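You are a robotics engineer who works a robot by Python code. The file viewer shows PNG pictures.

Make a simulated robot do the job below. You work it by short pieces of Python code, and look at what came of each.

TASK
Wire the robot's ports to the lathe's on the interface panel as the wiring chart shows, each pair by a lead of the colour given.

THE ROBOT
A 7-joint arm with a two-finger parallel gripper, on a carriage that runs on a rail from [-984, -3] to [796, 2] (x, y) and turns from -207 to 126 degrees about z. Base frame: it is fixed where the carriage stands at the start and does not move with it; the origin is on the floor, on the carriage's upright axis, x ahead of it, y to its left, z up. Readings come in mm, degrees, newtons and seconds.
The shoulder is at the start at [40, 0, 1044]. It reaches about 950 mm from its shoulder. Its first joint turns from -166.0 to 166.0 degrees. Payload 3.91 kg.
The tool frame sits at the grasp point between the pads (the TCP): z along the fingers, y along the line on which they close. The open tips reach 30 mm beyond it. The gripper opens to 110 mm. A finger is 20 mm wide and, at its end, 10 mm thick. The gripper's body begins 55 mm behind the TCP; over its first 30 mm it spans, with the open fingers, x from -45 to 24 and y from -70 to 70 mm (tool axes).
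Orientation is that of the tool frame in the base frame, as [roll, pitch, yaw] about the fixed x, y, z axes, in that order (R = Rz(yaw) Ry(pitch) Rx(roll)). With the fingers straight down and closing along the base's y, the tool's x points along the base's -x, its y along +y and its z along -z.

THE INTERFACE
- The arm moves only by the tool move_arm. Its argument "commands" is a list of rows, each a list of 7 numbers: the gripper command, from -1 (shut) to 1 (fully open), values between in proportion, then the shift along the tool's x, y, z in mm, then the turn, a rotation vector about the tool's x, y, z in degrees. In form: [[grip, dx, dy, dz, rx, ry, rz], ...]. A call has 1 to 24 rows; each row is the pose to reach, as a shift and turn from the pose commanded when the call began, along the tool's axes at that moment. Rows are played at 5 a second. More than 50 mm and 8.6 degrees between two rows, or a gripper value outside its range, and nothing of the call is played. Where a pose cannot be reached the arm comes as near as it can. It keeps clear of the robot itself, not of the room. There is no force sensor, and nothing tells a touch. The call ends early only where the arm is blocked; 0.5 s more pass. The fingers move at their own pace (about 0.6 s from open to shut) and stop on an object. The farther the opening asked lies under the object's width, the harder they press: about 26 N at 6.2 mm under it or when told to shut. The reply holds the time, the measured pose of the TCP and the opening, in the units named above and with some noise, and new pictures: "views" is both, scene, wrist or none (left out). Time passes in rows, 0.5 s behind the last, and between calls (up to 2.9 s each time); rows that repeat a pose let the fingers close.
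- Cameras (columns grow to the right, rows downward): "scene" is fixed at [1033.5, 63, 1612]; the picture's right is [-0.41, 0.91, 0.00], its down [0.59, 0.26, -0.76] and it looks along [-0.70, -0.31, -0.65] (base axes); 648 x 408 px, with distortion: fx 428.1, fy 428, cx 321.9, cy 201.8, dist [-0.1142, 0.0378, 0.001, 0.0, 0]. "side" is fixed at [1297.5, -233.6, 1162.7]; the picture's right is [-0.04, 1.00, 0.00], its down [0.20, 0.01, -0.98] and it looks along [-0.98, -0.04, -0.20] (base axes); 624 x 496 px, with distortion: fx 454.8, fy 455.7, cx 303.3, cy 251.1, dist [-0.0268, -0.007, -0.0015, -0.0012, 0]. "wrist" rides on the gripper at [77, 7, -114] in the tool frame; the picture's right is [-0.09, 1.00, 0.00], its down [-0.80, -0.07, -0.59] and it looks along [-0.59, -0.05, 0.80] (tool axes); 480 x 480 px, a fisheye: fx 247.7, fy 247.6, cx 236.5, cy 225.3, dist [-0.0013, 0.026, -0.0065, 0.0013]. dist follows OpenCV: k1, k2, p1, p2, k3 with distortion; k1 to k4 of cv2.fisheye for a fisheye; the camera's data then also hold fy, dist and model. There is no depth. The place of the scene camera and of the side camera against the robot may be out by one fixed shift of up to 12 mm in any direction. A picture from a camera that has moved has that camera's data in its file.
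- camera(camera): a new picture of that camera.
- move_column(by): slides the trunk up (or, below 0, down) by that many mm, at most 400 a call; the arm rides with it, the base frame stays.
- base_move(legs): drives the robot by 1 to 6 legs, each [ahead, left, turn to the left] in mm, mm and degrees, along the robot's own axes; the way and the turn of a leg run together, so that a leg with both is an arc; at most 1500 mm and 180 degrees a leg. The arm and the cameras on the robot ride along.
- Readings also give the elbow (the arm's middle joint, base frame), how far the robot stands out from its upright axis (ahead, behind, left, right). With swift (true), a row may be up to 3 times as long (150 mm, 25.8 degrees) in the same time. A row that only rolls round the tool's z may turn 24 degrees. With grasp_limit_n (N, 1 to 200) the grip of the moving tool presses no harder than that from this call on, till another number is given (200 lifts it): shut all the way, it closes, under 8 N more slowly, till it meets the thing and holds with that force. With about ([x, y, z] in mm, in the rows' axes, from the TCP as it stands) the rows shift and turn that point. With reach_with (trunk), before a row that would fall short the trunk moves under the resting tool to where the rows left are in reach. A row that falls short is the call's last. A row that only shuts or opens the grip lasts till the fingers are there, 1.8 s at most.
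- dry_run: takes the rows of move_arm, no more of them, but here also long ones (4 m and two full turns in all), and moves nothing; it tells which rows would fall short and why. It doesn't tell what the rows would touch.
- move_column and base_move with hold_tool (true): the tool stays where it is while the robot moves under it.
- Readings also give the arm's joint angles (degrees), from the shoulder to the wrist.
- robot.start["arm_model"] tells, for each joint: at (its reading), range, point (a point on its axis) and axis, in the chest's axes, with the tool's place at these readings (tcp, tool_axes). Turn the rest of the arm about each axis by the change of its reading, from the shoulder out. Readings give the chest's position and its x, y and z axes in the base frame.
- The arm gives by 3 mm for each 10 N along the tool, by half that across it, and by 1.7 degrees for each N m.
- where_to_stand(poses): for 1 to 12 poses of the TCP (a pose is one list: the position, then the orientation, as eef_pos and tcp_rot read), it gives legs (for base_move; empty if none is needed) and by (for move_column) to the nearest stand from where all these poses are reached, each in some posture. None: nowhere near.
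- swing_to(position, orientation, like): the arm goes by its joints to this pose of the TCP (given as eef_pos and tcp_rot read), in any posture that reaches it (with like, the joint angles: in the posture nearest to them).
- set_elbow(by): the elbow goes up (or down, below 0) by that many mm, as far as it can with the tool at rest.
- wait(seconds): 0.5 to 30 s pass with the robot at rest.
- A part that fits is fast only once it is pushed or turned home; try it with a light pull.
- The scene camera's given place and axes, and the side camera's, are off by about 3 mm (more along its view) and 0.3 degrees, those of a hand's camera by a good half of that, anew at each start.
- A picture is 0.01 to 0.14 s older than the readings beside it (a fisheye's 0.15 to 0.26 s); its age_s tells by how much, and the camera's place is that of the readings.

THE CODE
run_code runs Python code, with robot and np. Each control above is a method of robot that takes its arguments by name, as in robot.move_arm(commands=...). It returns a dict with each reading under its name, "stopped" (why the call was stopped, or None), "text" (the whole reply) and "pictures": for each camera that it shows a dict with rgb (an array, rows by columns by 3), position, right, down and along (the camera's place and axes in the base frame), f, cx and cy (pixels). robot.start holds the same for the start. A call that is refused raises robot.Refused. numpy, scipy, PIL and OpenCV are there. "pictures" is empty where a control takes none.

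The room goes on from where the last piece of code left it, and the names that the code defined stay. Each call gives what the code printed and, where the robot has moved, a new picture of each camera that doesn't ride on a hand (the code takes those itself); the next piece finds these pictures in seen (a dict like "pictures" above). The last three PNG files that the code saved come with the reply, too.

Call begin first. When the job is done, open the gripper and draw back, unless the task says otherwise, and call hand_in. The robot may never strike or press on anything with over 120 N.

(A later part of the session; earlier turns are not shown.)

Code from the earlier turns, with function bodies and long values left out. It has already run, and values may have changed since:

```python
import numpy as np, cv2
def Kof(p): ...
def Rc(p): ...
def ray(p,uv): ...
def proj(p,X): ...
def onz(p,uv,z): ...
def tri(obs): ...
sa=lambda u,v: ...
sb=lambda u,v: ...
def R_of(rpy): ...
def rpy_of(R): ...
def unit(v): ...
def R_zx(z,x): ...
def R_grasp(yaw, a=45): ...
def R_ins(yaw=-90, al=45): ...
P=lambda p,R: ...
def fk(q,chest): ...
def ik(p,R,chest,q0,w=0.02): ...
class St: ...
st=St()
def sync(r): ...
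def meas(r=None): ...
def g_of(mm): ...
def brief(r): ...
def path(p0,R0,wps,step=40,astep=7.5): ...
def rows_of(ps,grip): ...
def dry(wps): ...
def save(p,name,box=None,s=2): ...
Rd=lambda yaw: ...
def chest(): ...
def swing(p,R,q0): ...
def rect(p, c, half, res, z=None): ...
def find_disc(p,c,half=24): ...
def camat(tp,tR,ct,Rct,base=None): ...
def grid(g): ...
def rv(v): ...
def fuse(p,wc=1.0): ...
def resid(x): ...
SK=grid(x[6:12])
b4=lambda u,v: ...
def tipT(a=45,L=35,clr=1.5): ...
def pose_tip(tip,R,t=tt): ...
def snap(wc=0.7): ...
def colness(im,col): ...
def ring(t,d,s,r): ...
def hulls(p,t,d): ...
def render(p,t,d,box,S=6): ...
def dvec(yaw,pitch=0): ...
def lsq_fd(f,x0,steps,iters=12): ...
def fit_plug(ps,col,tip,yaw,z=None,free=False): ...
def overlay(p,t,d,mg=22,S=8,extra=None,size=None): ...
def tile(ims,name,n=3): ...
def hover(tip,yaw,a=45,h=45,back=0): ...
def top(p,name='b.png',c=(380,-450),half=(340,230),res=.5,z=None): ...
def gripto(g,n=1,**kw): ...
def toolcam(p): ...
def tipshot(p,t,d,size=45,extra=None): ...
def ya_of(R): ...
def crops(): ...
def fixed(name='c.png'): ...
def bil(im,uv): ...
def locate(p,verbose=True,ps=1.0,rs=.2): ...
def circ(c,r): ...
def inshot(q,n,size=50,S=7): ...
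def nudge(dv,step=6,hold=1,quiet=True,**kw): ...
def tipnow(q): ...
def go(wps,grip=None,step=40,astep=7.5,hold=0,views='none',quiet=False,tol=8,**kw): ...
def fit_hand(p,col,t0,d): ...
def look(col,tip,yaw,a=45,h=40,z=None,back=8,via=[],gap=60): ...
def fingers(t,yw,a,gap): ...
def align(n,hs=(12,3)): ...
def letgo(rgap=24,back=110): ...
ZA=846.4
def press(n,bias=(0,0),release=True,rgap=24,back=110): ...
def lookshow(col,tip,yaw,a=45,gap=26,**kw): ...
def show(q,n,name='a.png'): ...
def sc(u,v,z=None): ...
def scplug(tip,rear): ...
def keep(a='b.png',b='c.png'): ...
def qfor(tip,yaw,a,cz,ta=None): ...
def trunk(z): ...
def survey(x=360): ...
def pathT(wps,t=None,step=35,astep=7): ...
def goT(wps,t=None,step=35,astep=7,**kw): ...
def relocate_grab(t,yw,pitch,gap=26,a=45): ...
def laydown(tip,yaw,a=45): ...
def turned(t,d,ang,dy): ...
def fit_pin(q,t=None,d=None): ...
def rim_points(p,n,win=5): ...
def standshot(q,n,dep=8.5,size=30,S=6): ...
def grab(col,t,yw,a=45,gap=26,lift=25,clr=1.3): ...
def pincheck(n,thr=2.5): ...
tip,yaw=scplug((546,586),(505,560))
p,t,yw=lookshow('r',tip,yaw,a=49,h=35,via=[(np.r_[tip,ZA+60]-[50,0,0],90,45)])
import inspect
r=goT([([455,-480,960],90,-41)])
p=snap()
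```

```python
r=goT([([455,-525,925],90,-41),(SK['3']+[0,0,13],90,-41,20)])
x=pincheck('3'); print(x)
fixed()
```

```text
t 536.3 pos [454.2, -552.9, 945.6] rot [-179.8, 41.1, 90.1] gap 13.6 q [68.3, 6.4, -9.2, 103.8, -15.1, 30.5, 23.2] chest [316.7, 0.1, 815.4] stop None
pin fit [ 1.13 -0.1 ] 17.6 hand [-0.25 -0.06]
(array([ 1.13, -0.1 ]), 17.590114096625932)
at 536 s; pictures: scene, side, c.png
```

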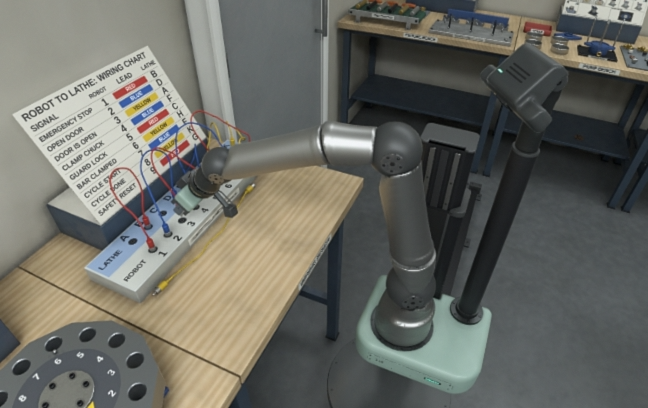

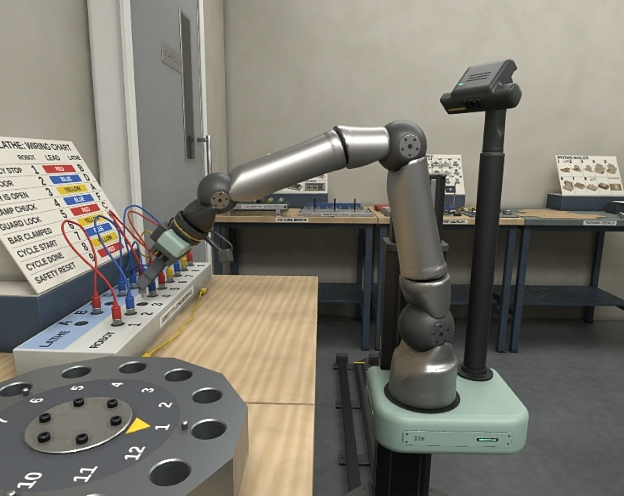

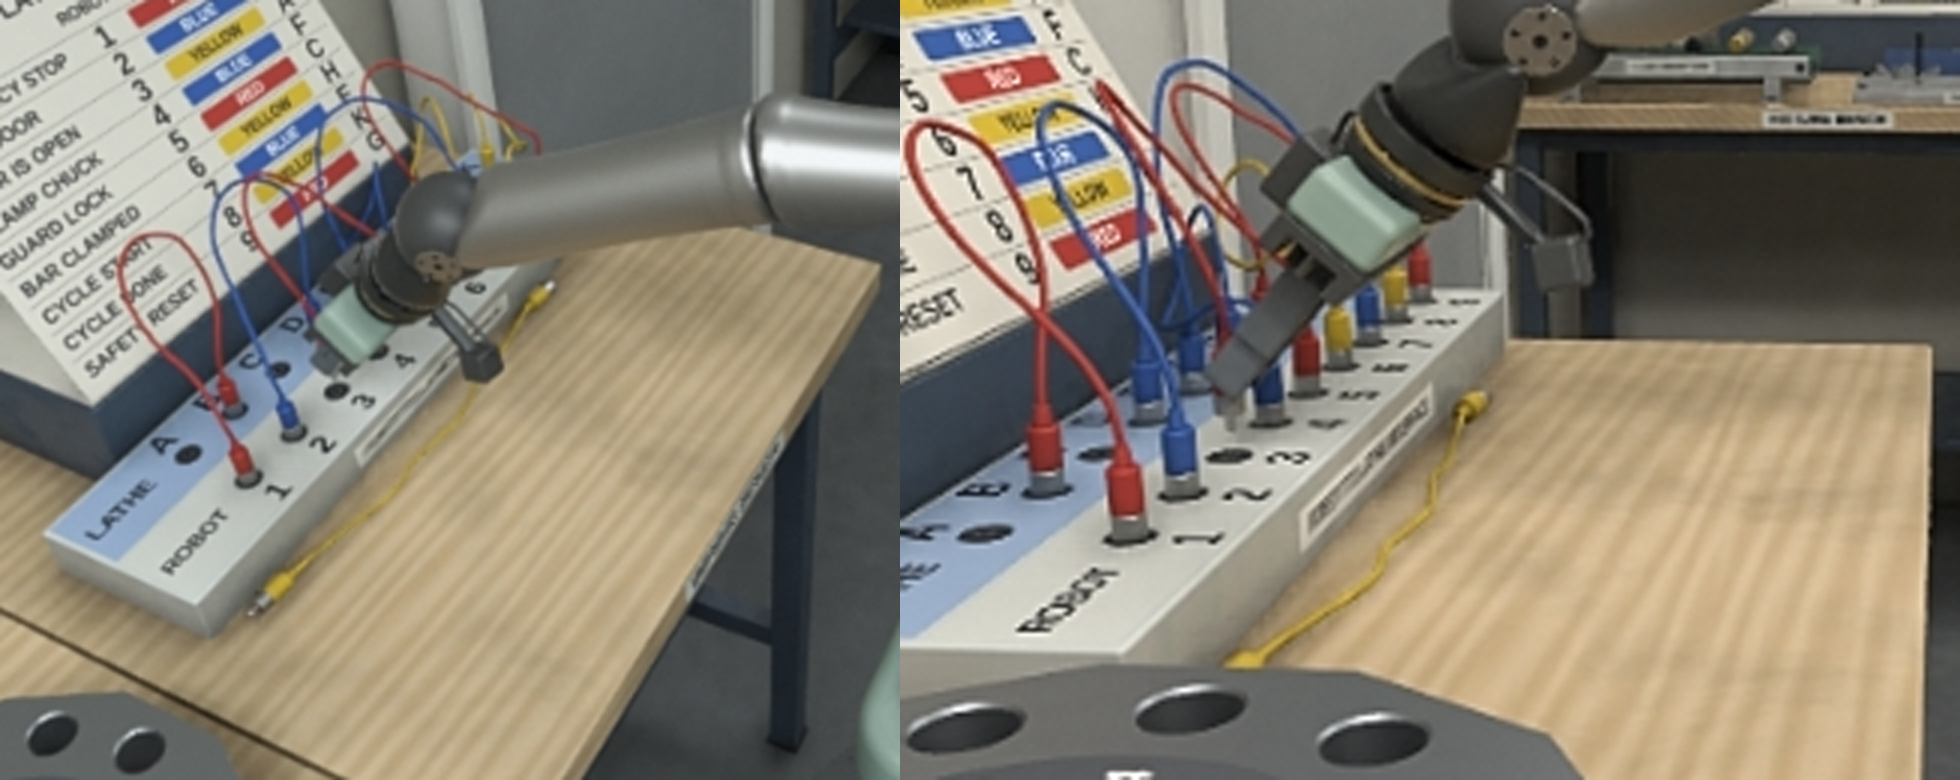

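```python
r=goT([(SK['C']+[0,30,10],90,-41,15),(SK['C']+[0,0,8],90,-41,12)])
q=align('C',(3.5,)); show(q,'C','b.png')
fixed()
```

```text
t 538.0 pos [453.7, -616.5, 942.3] rot [-179.7, 41.0, 90.2] gap 13.6 q [71.2, 15.8, -8.8, 92.3, -9.7, 32.0, 17.4] chest [316.7, 0.1, 815.4] stop None
loc 12345ABCDEF 320 d [ 0.69 -0.22 -0.47 -0.15  0.04  0.11 -0.01] mad 0.1
hand fit now [-0.52 -0.26]
tip-socket [-0.09 -3.35  3.02] dir [-0.   -0.01 -1.  ]
at 539 s; pictures: scene, side, b.png, c.png
```

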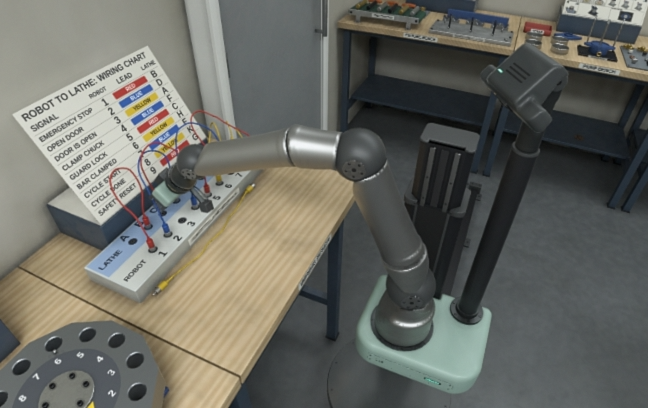

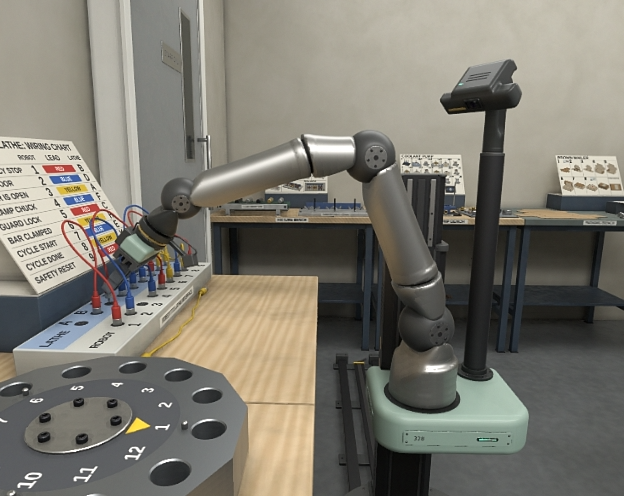

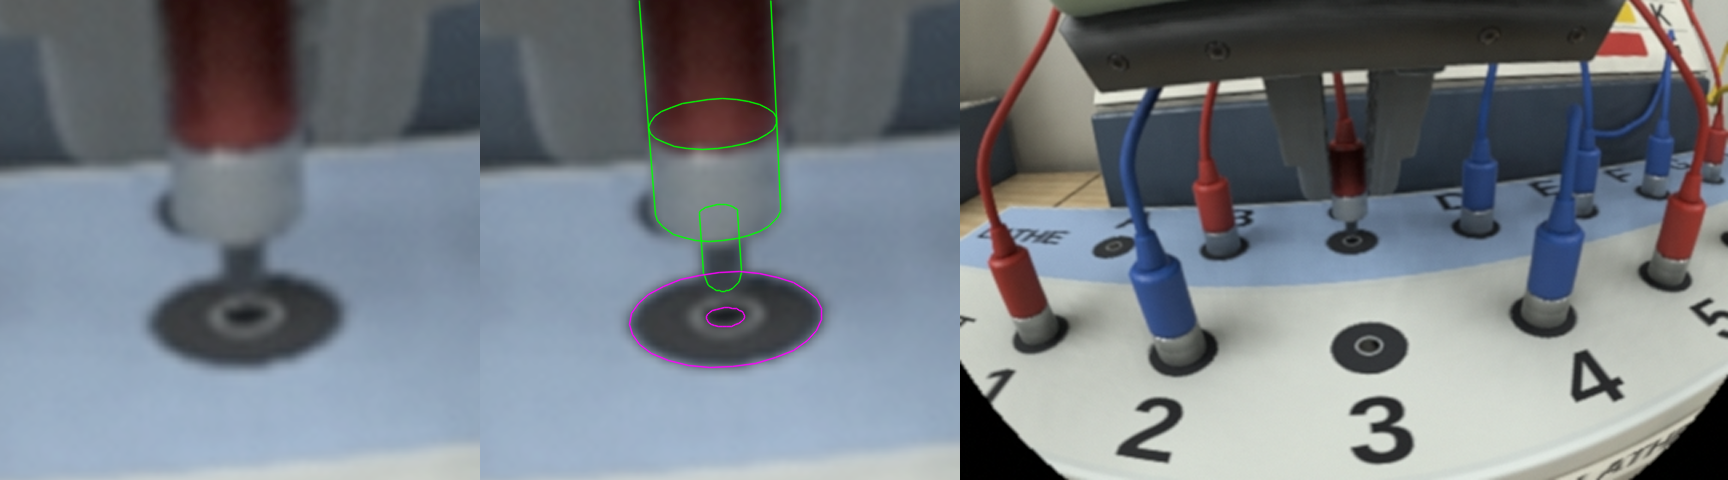

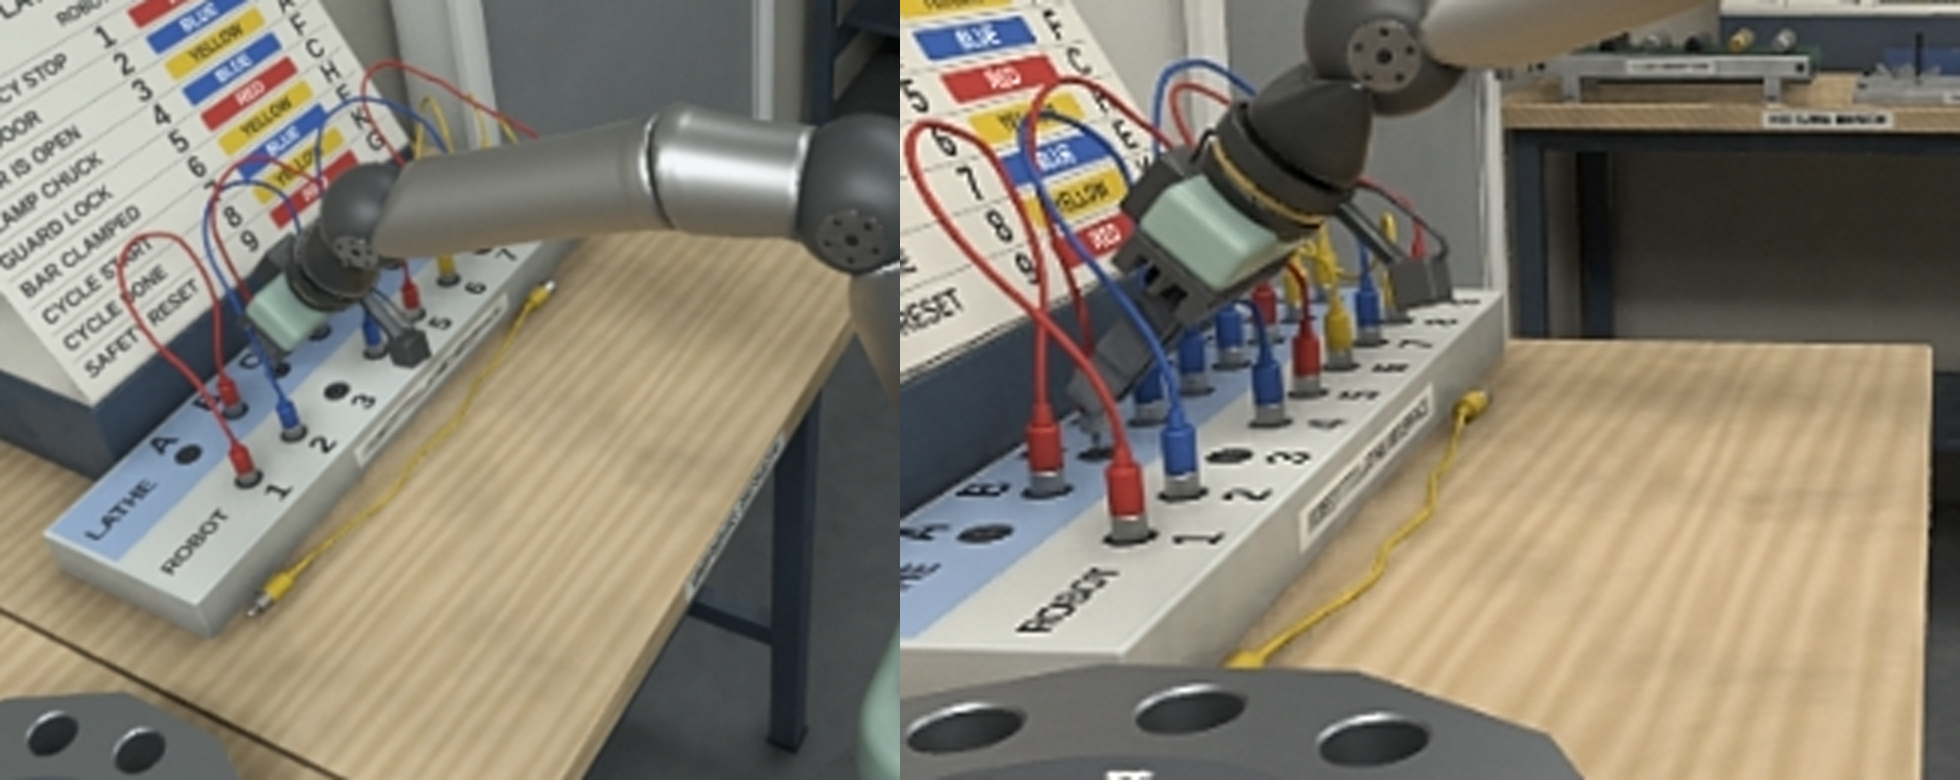

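```python
p=snap(); q=locate(p); print(tipnow(q), SK['C'])
show(q,'C','b.png')
```

```text
loc 12345ABCDEF 315 d [ 0.7  -0.22 -0.48 -0.16  0.05  0.11 -0.01] mad 0.1
[ 455.03 -642.42  888.1 ] [ 455.12 -639.06  885.08]
tip-socket [-0.09 -3.36  3.02] dir [-0.   -0.01 -1.  ]
at 539 s; pictures: b.png
```

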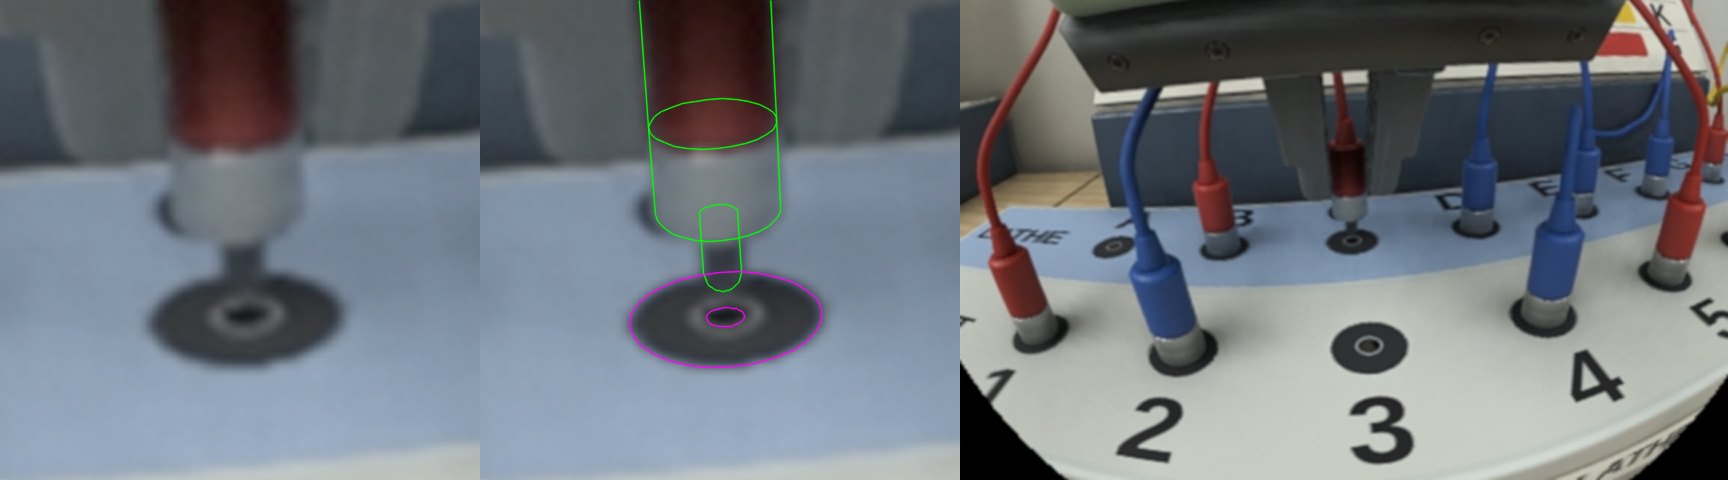

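```python
q=align('C',(3.5,)); show(q,'C','b.png')
```

```text
loc 12345ABCDEFG 326 d [-0.25  0.4  -0.13 -0.23  0.01  0.08 -0.02] mad 0.09
hand fit now [-0.49 -0.21]
tip-socket [-0.28  0.16  3.17] dir [-0.   -0.01 -1.  ]
at 539 s; pictures: scene, side, b.png
```

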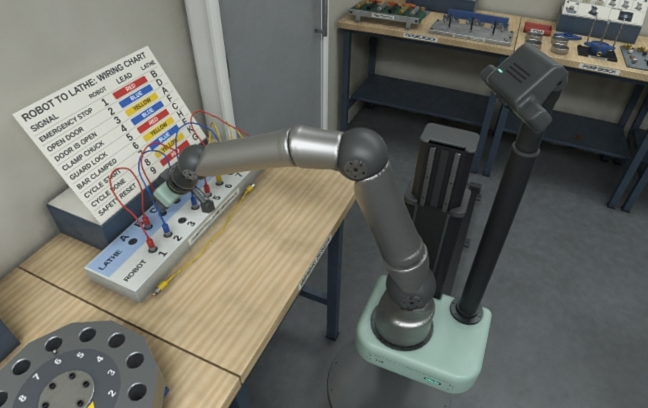

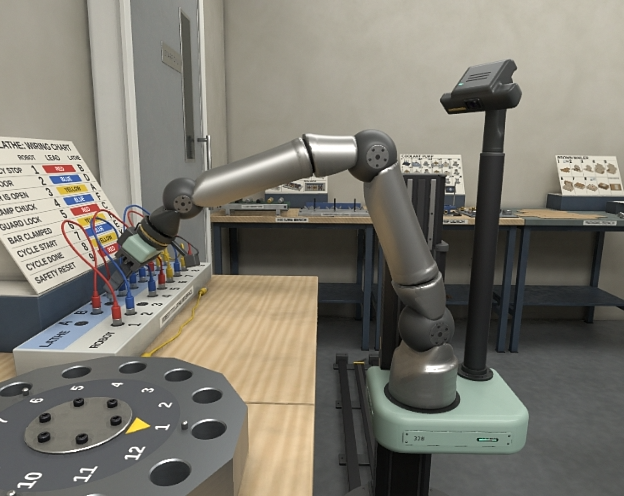

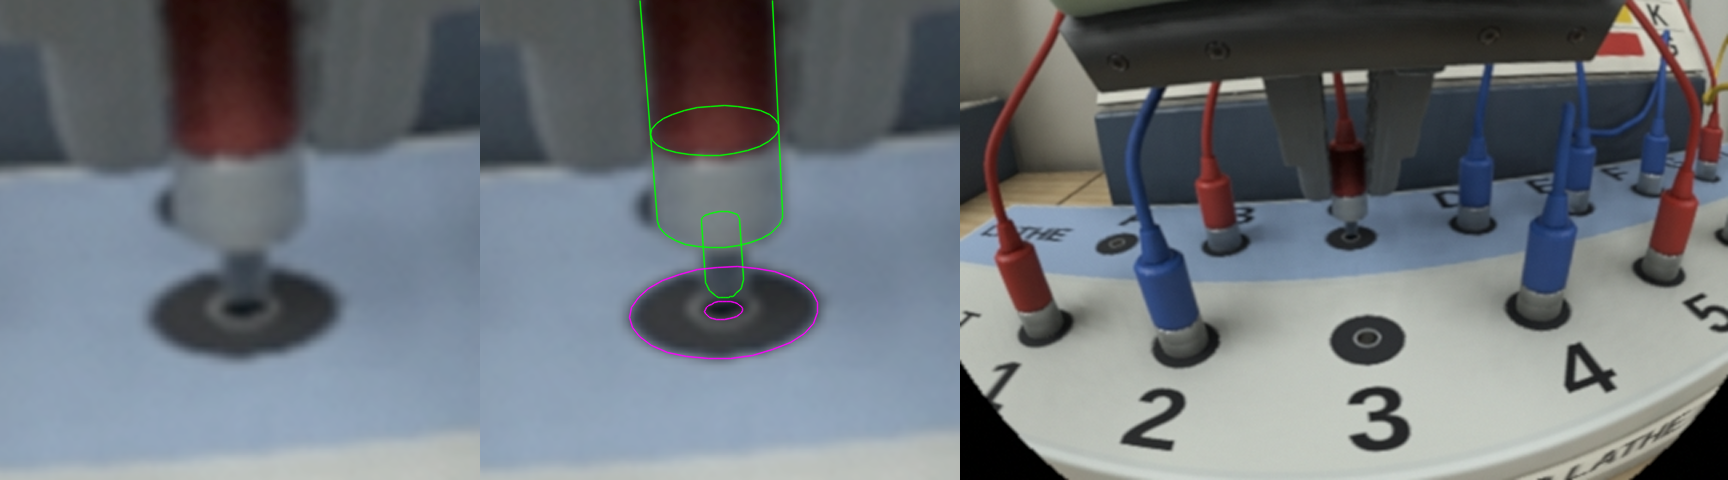

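```python
ok=press('C',back=140); print(ok); fixed()
```

```text
cmd -6.5 tip [-0.12 -0.39 -2.57] hand [-0.77 -0.19] rot [-0.68  0.11  0.05] 13.6
cmd -17.0 tip [-0.12 -0.59 -8.78] hand [-0.45 -0.16] rot [-1.11  0.07  0.08] 13.6
cmd -19.5 tip [-0.12 -0.62 -8.79] hand [-0.56 -0.13] rot [-1.46  0.02  0.11] 13.6
cmd -6.8 tip [-0.12 -0.54 -8.83] hand [-0.47 -0.08] rot [-0.33  0.16  0.04] 13.6
SEATED C
True
at 548 s; pictures: scene, side, b.png, c.png
```

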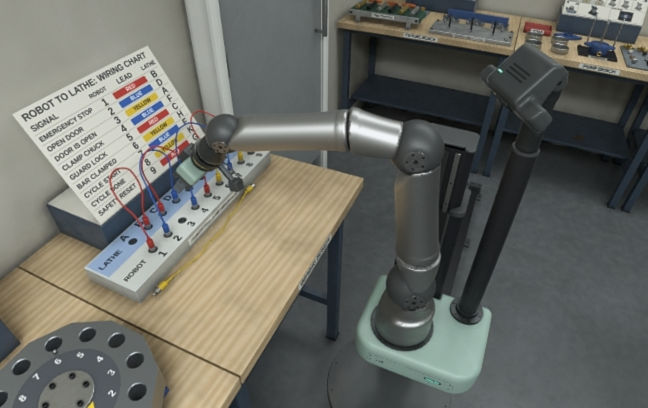

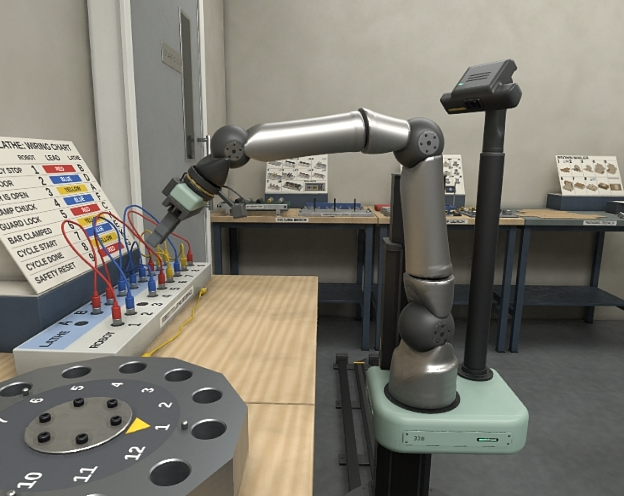

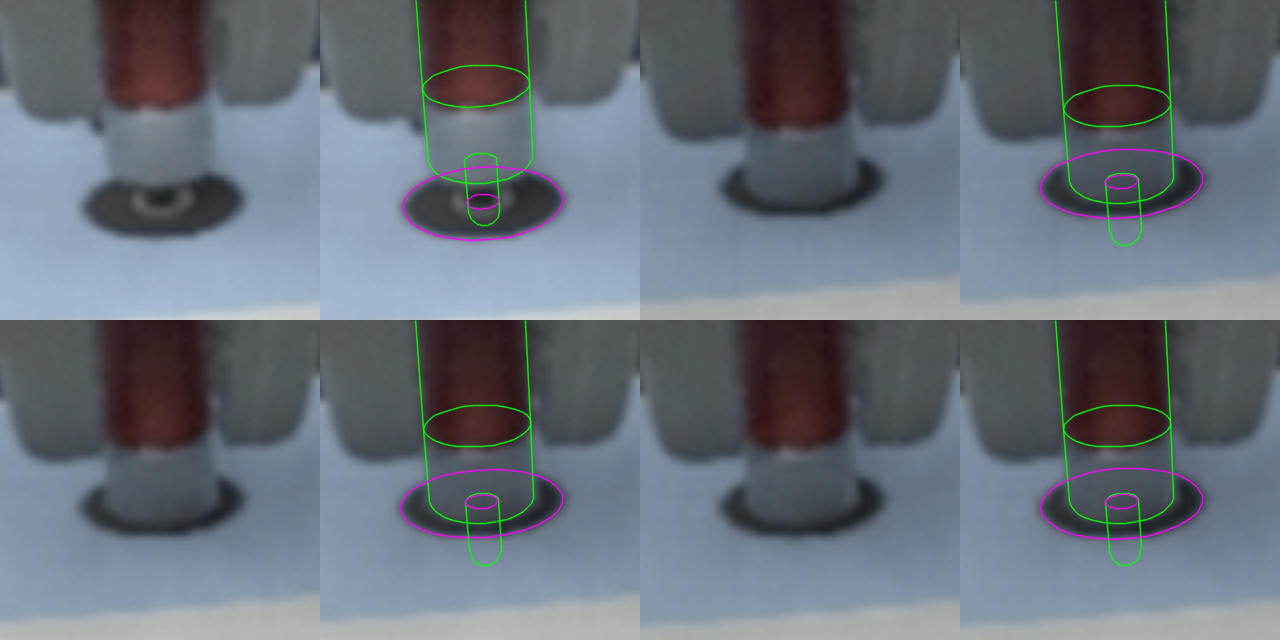

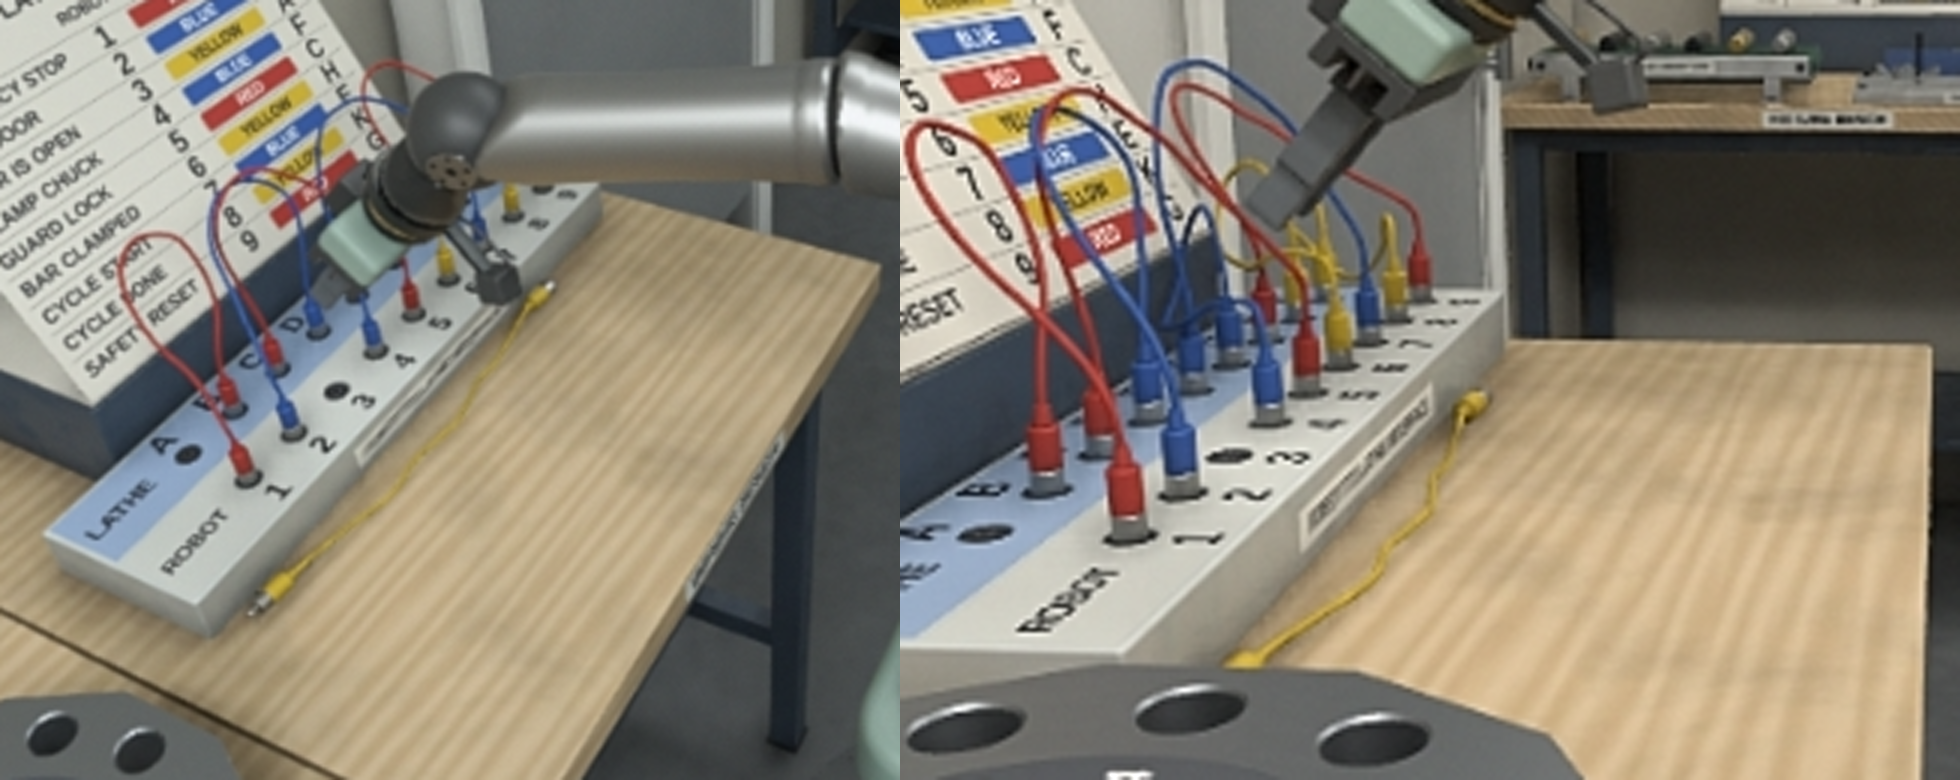

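```python
print(st.p, st.tt)
go([(st.p+[0,50,30],st.R)],quiet=True)
p=survey(430)
```

```text
[ 455.97 -525.63 1030.26] [15.26  0.   50.91]
at 551 s; pictures: scene, side, a.png
```

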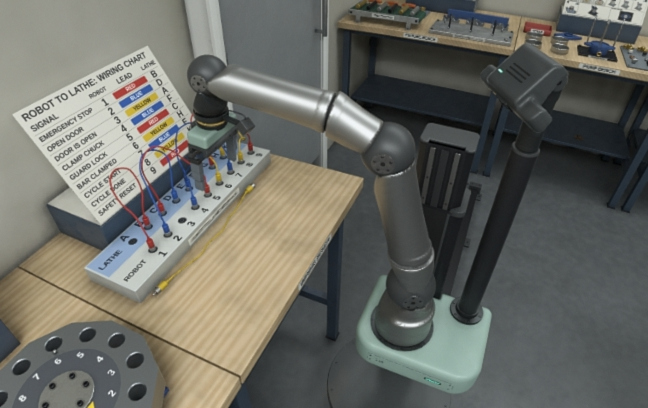

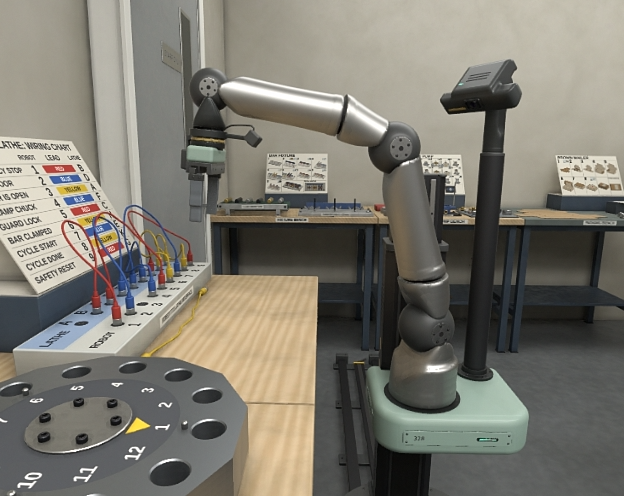

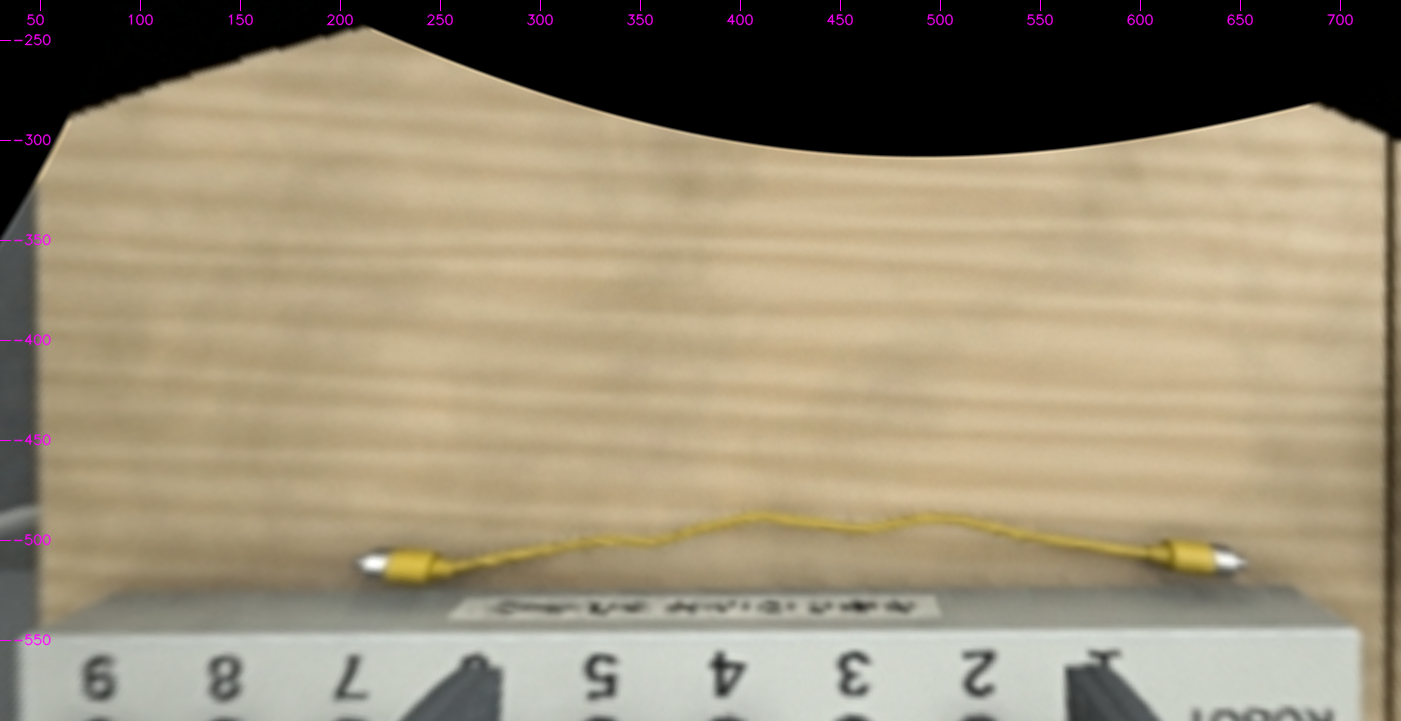

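```python
st.tt=np.array([0,0,30.])
goT([([515,-440,960],30,0),([515,-470,930],-10,0),([515,-492,900],-10,0,20)],grip=g_of(16),hold=2)
p=snap(1); print(p['fp']+p['fR']@st.tt)
im=top(p,'a.png',c=(540,-490),half=(130,60),res=.2,z=841.2)
save(p['rgb'],'b.png'); fixed()
```

```text
t 554.6 pos [514.9, -491.2, 930.4] rot [179.8, 0.2, -10.3] gap 16.3 q [57.7, 19.3, -19.2, 82.1, 6.1, 79.5, 113.2] chest [316.2, -0.3, 815.0] stop None
[ 514.63 -491.73  900.12]
at 555 s; pictures: scene, side, a.png, b.png, c.png
```

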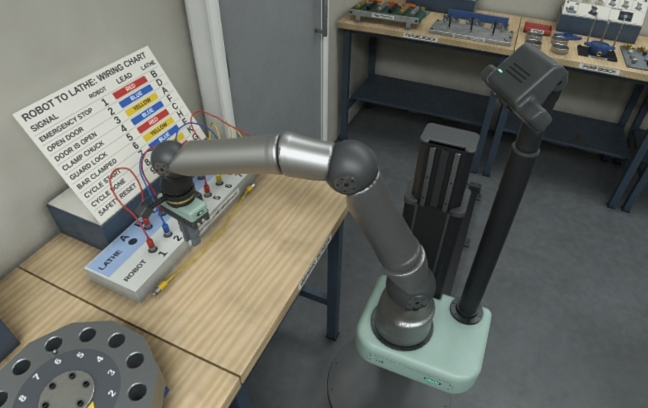

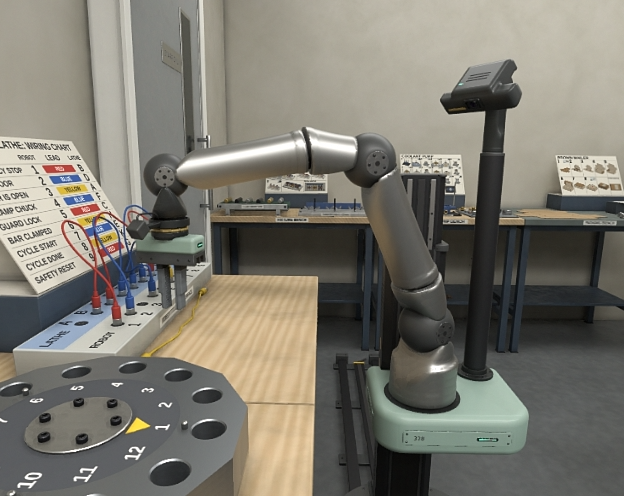

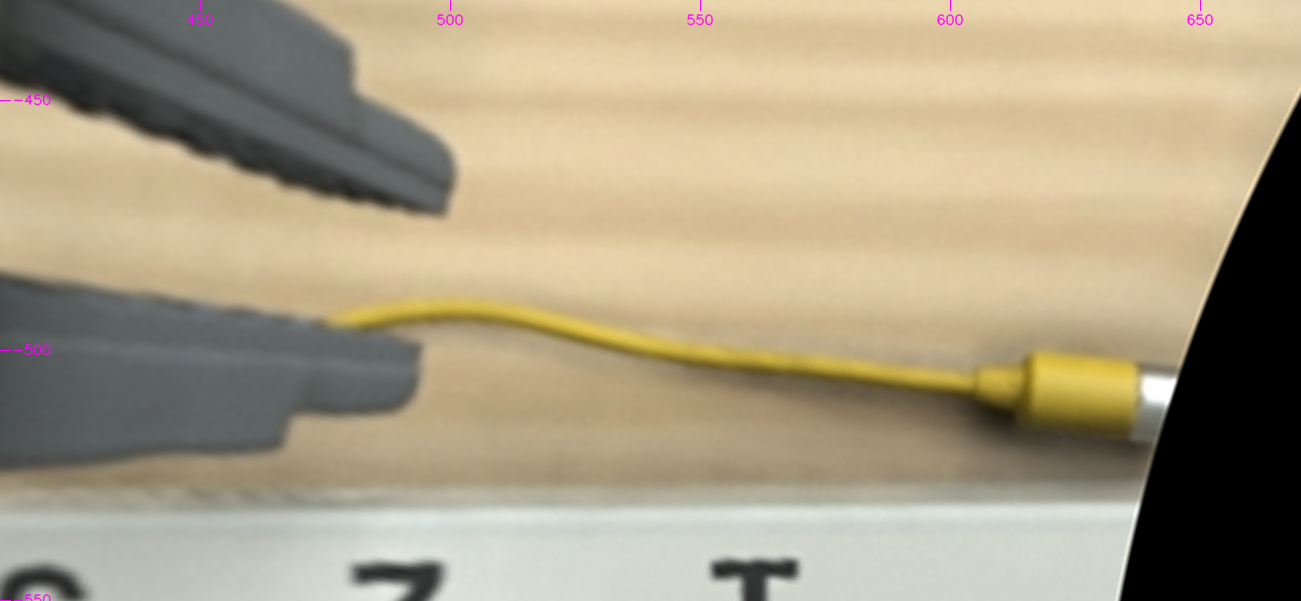

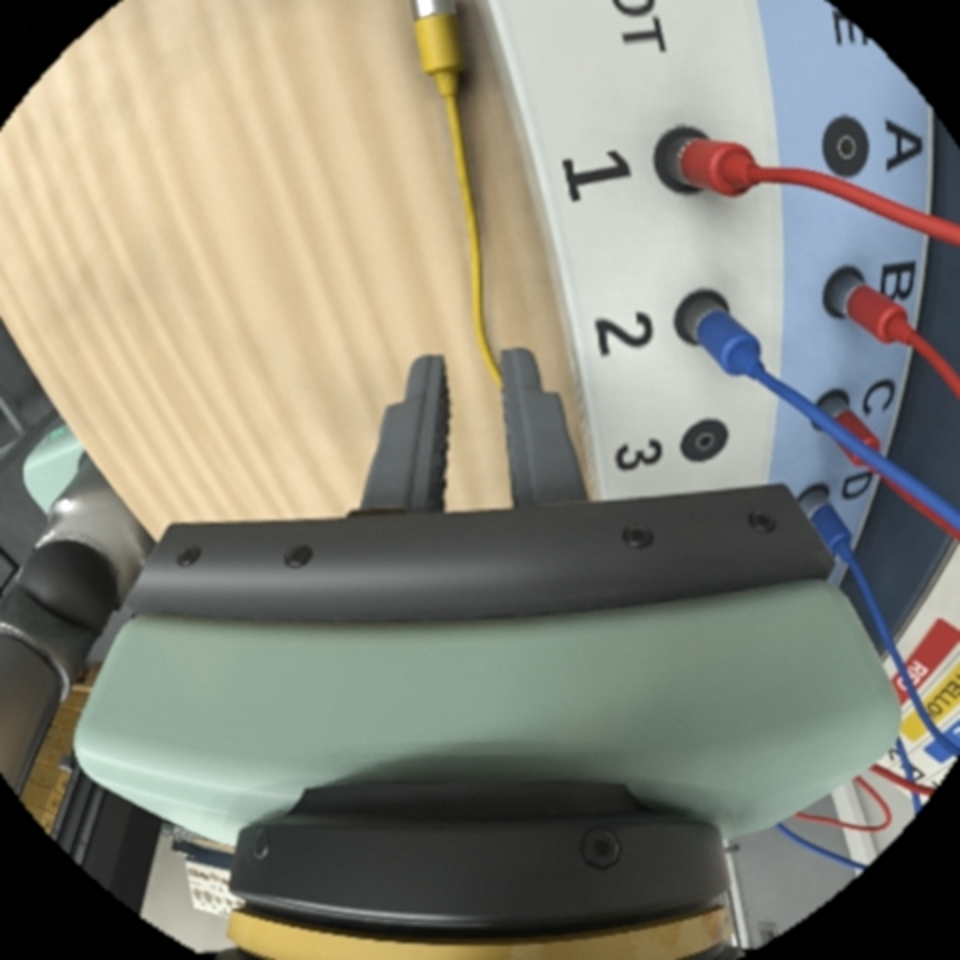

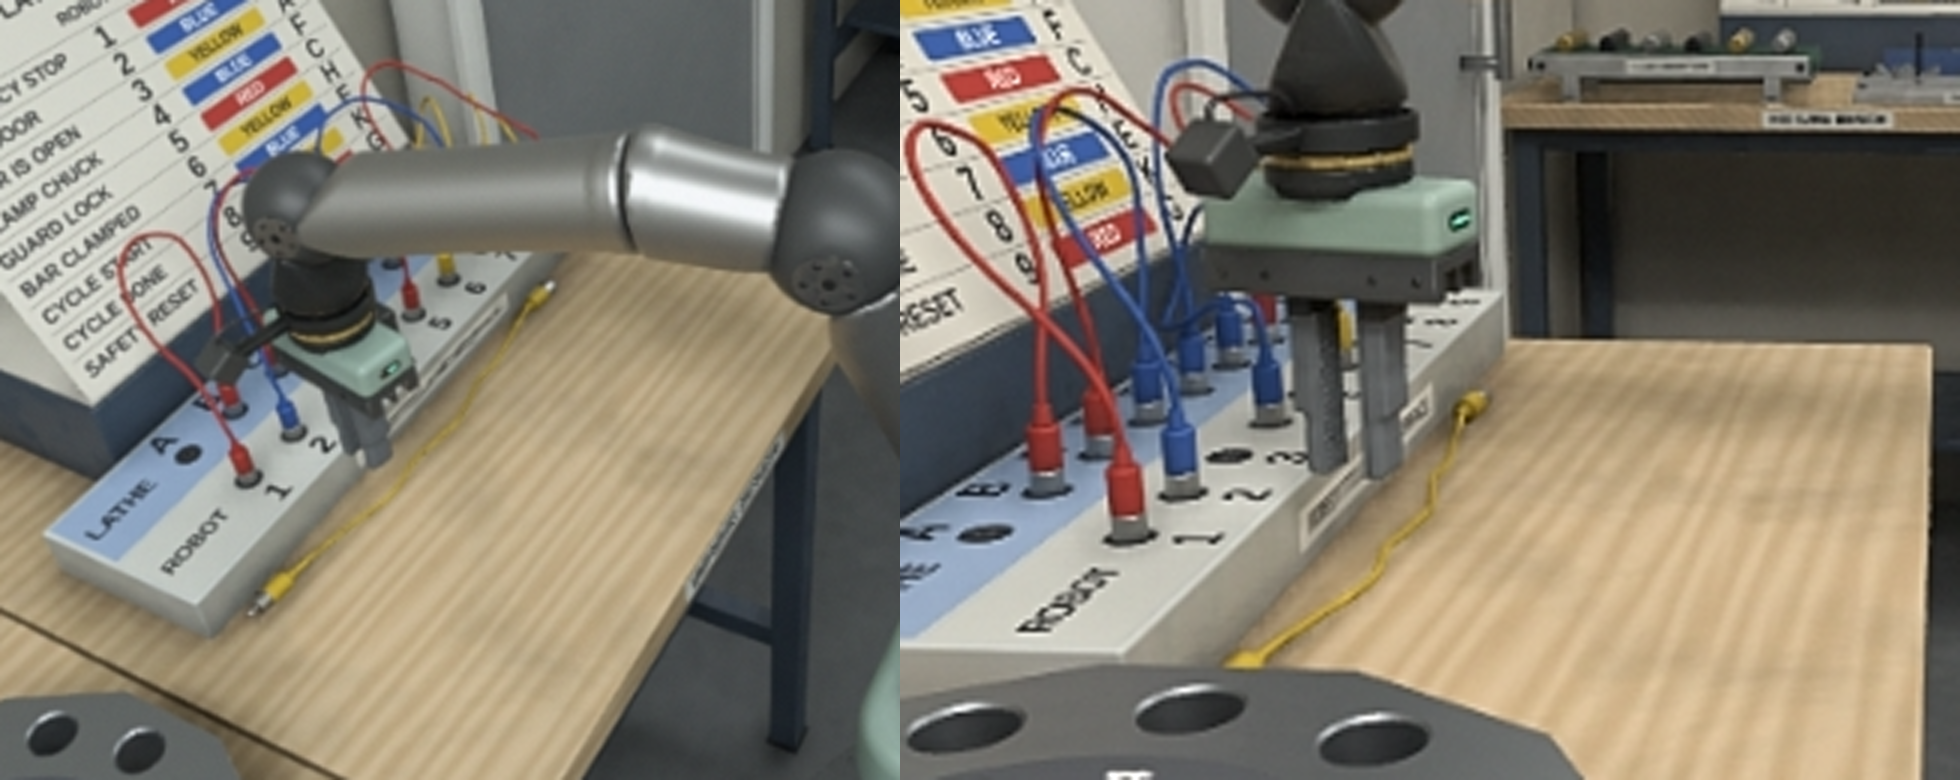

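```python
goT([([515,-493,855],-10,0,15)],hold=2,quiet=True)
p=snap(1); e=np.array([515,-493.5,855])-(p['fp']+p['fR']@st.tt); print(e)
nudge(e+[0,0,-14.7],step=6,hold=2)
pa=snap(0); print(pa['fp']+pa['fR']@st.tt)
r=gripto(g_of(1.0),3); print(r['finger_gap'])
nudge([0,6,6],step=6,hold=2); pb=snap(); print(st.last['finger_gap'])
tile([cv2.resize(x['rgb'][60:260,140:340],None,fx=4,fy=4,interpolation=cv2.INTER_CUBIC) for x in (pa,pb)],'a.png',2)
```

```text
[ 0.49 -1.28  0.05]
[ 514.48 -493.39  839.7 ]
3.0
3.0
at 559 s; pictures: scene, side, a.png
```

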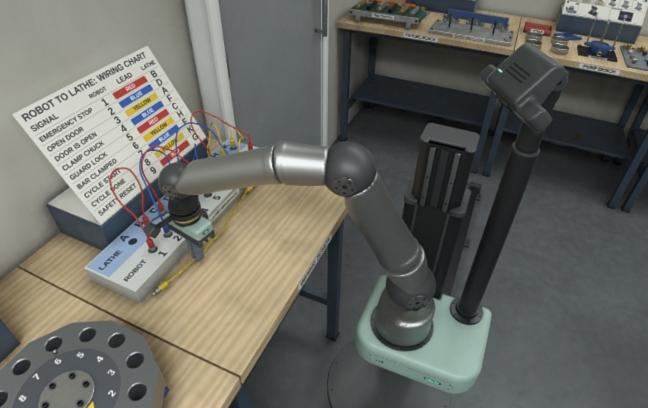

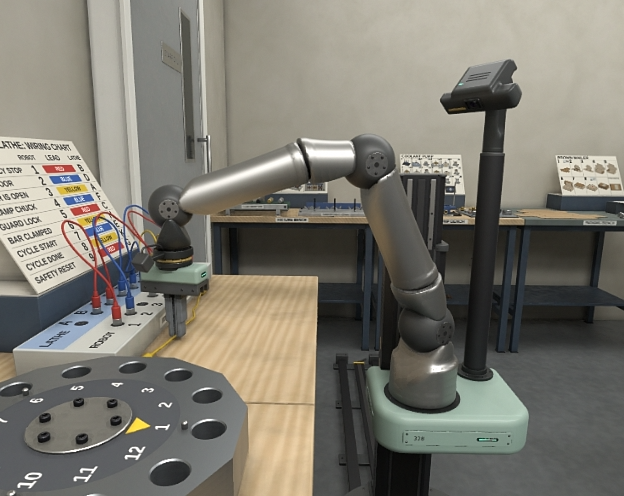

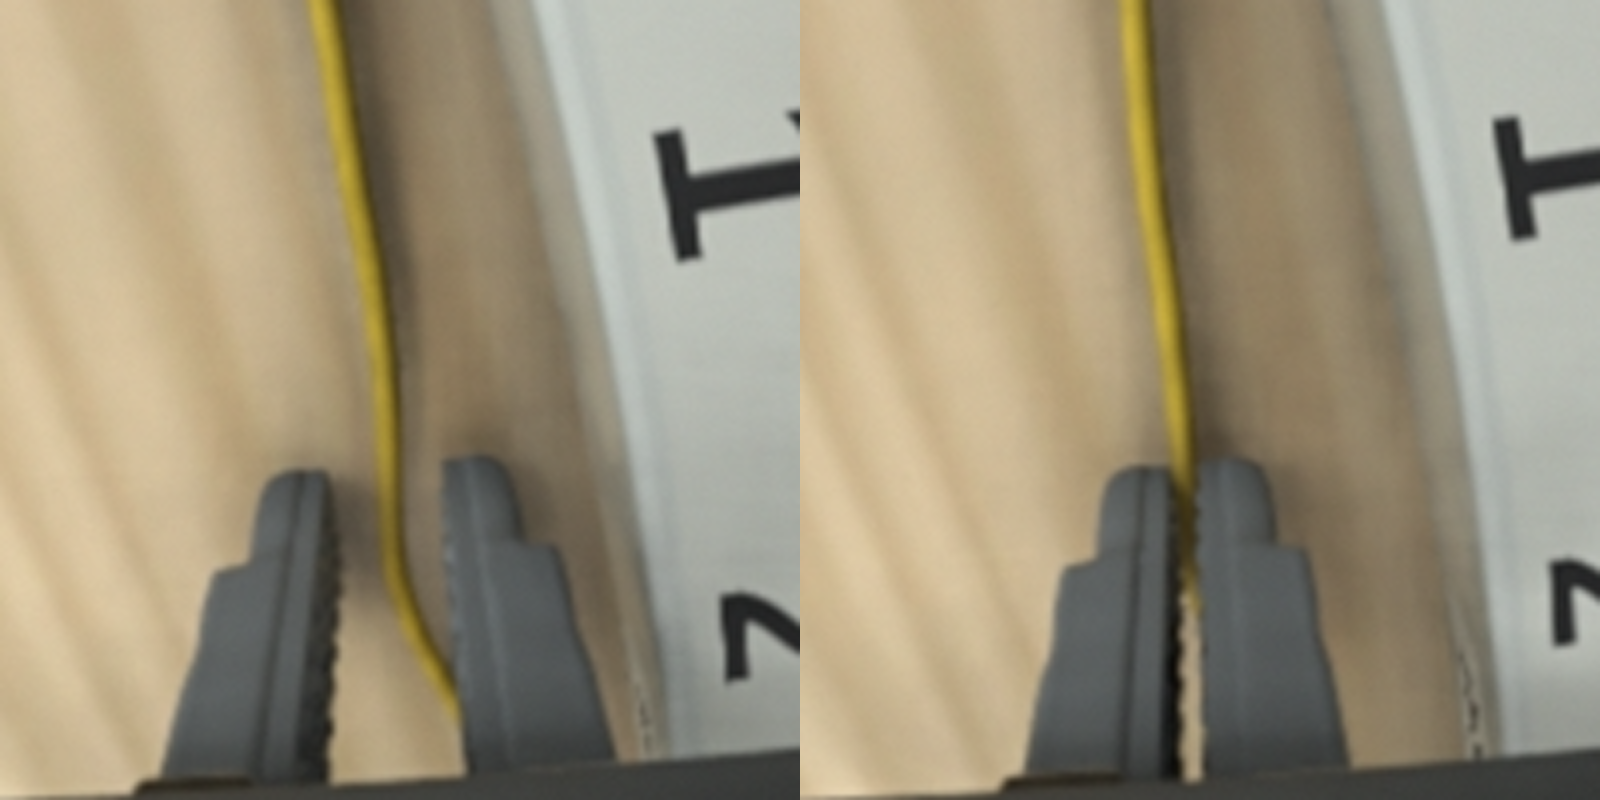

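```python
goT([([510,-460,852],0,0,15),([500,-400,855],20,0,15),([495,-350,850],35,0,15)],hold=2)
p=snap(1); top(p,'a.png',c=(430,-410),half=(300,180),res=.5); fixed()
```

```text
t 562.7 pos [494.3, -350.6, 880.4] rot [179.9, 0.1, 34.7] gap 3.0 q [53.5, -0.9, -14.6, 114.7, -0.3, 66.0, 77.1] chest [316.2, -0.3, 815.0] stop None
at 563 s; pictures: scene, side, a.png, c.png
```

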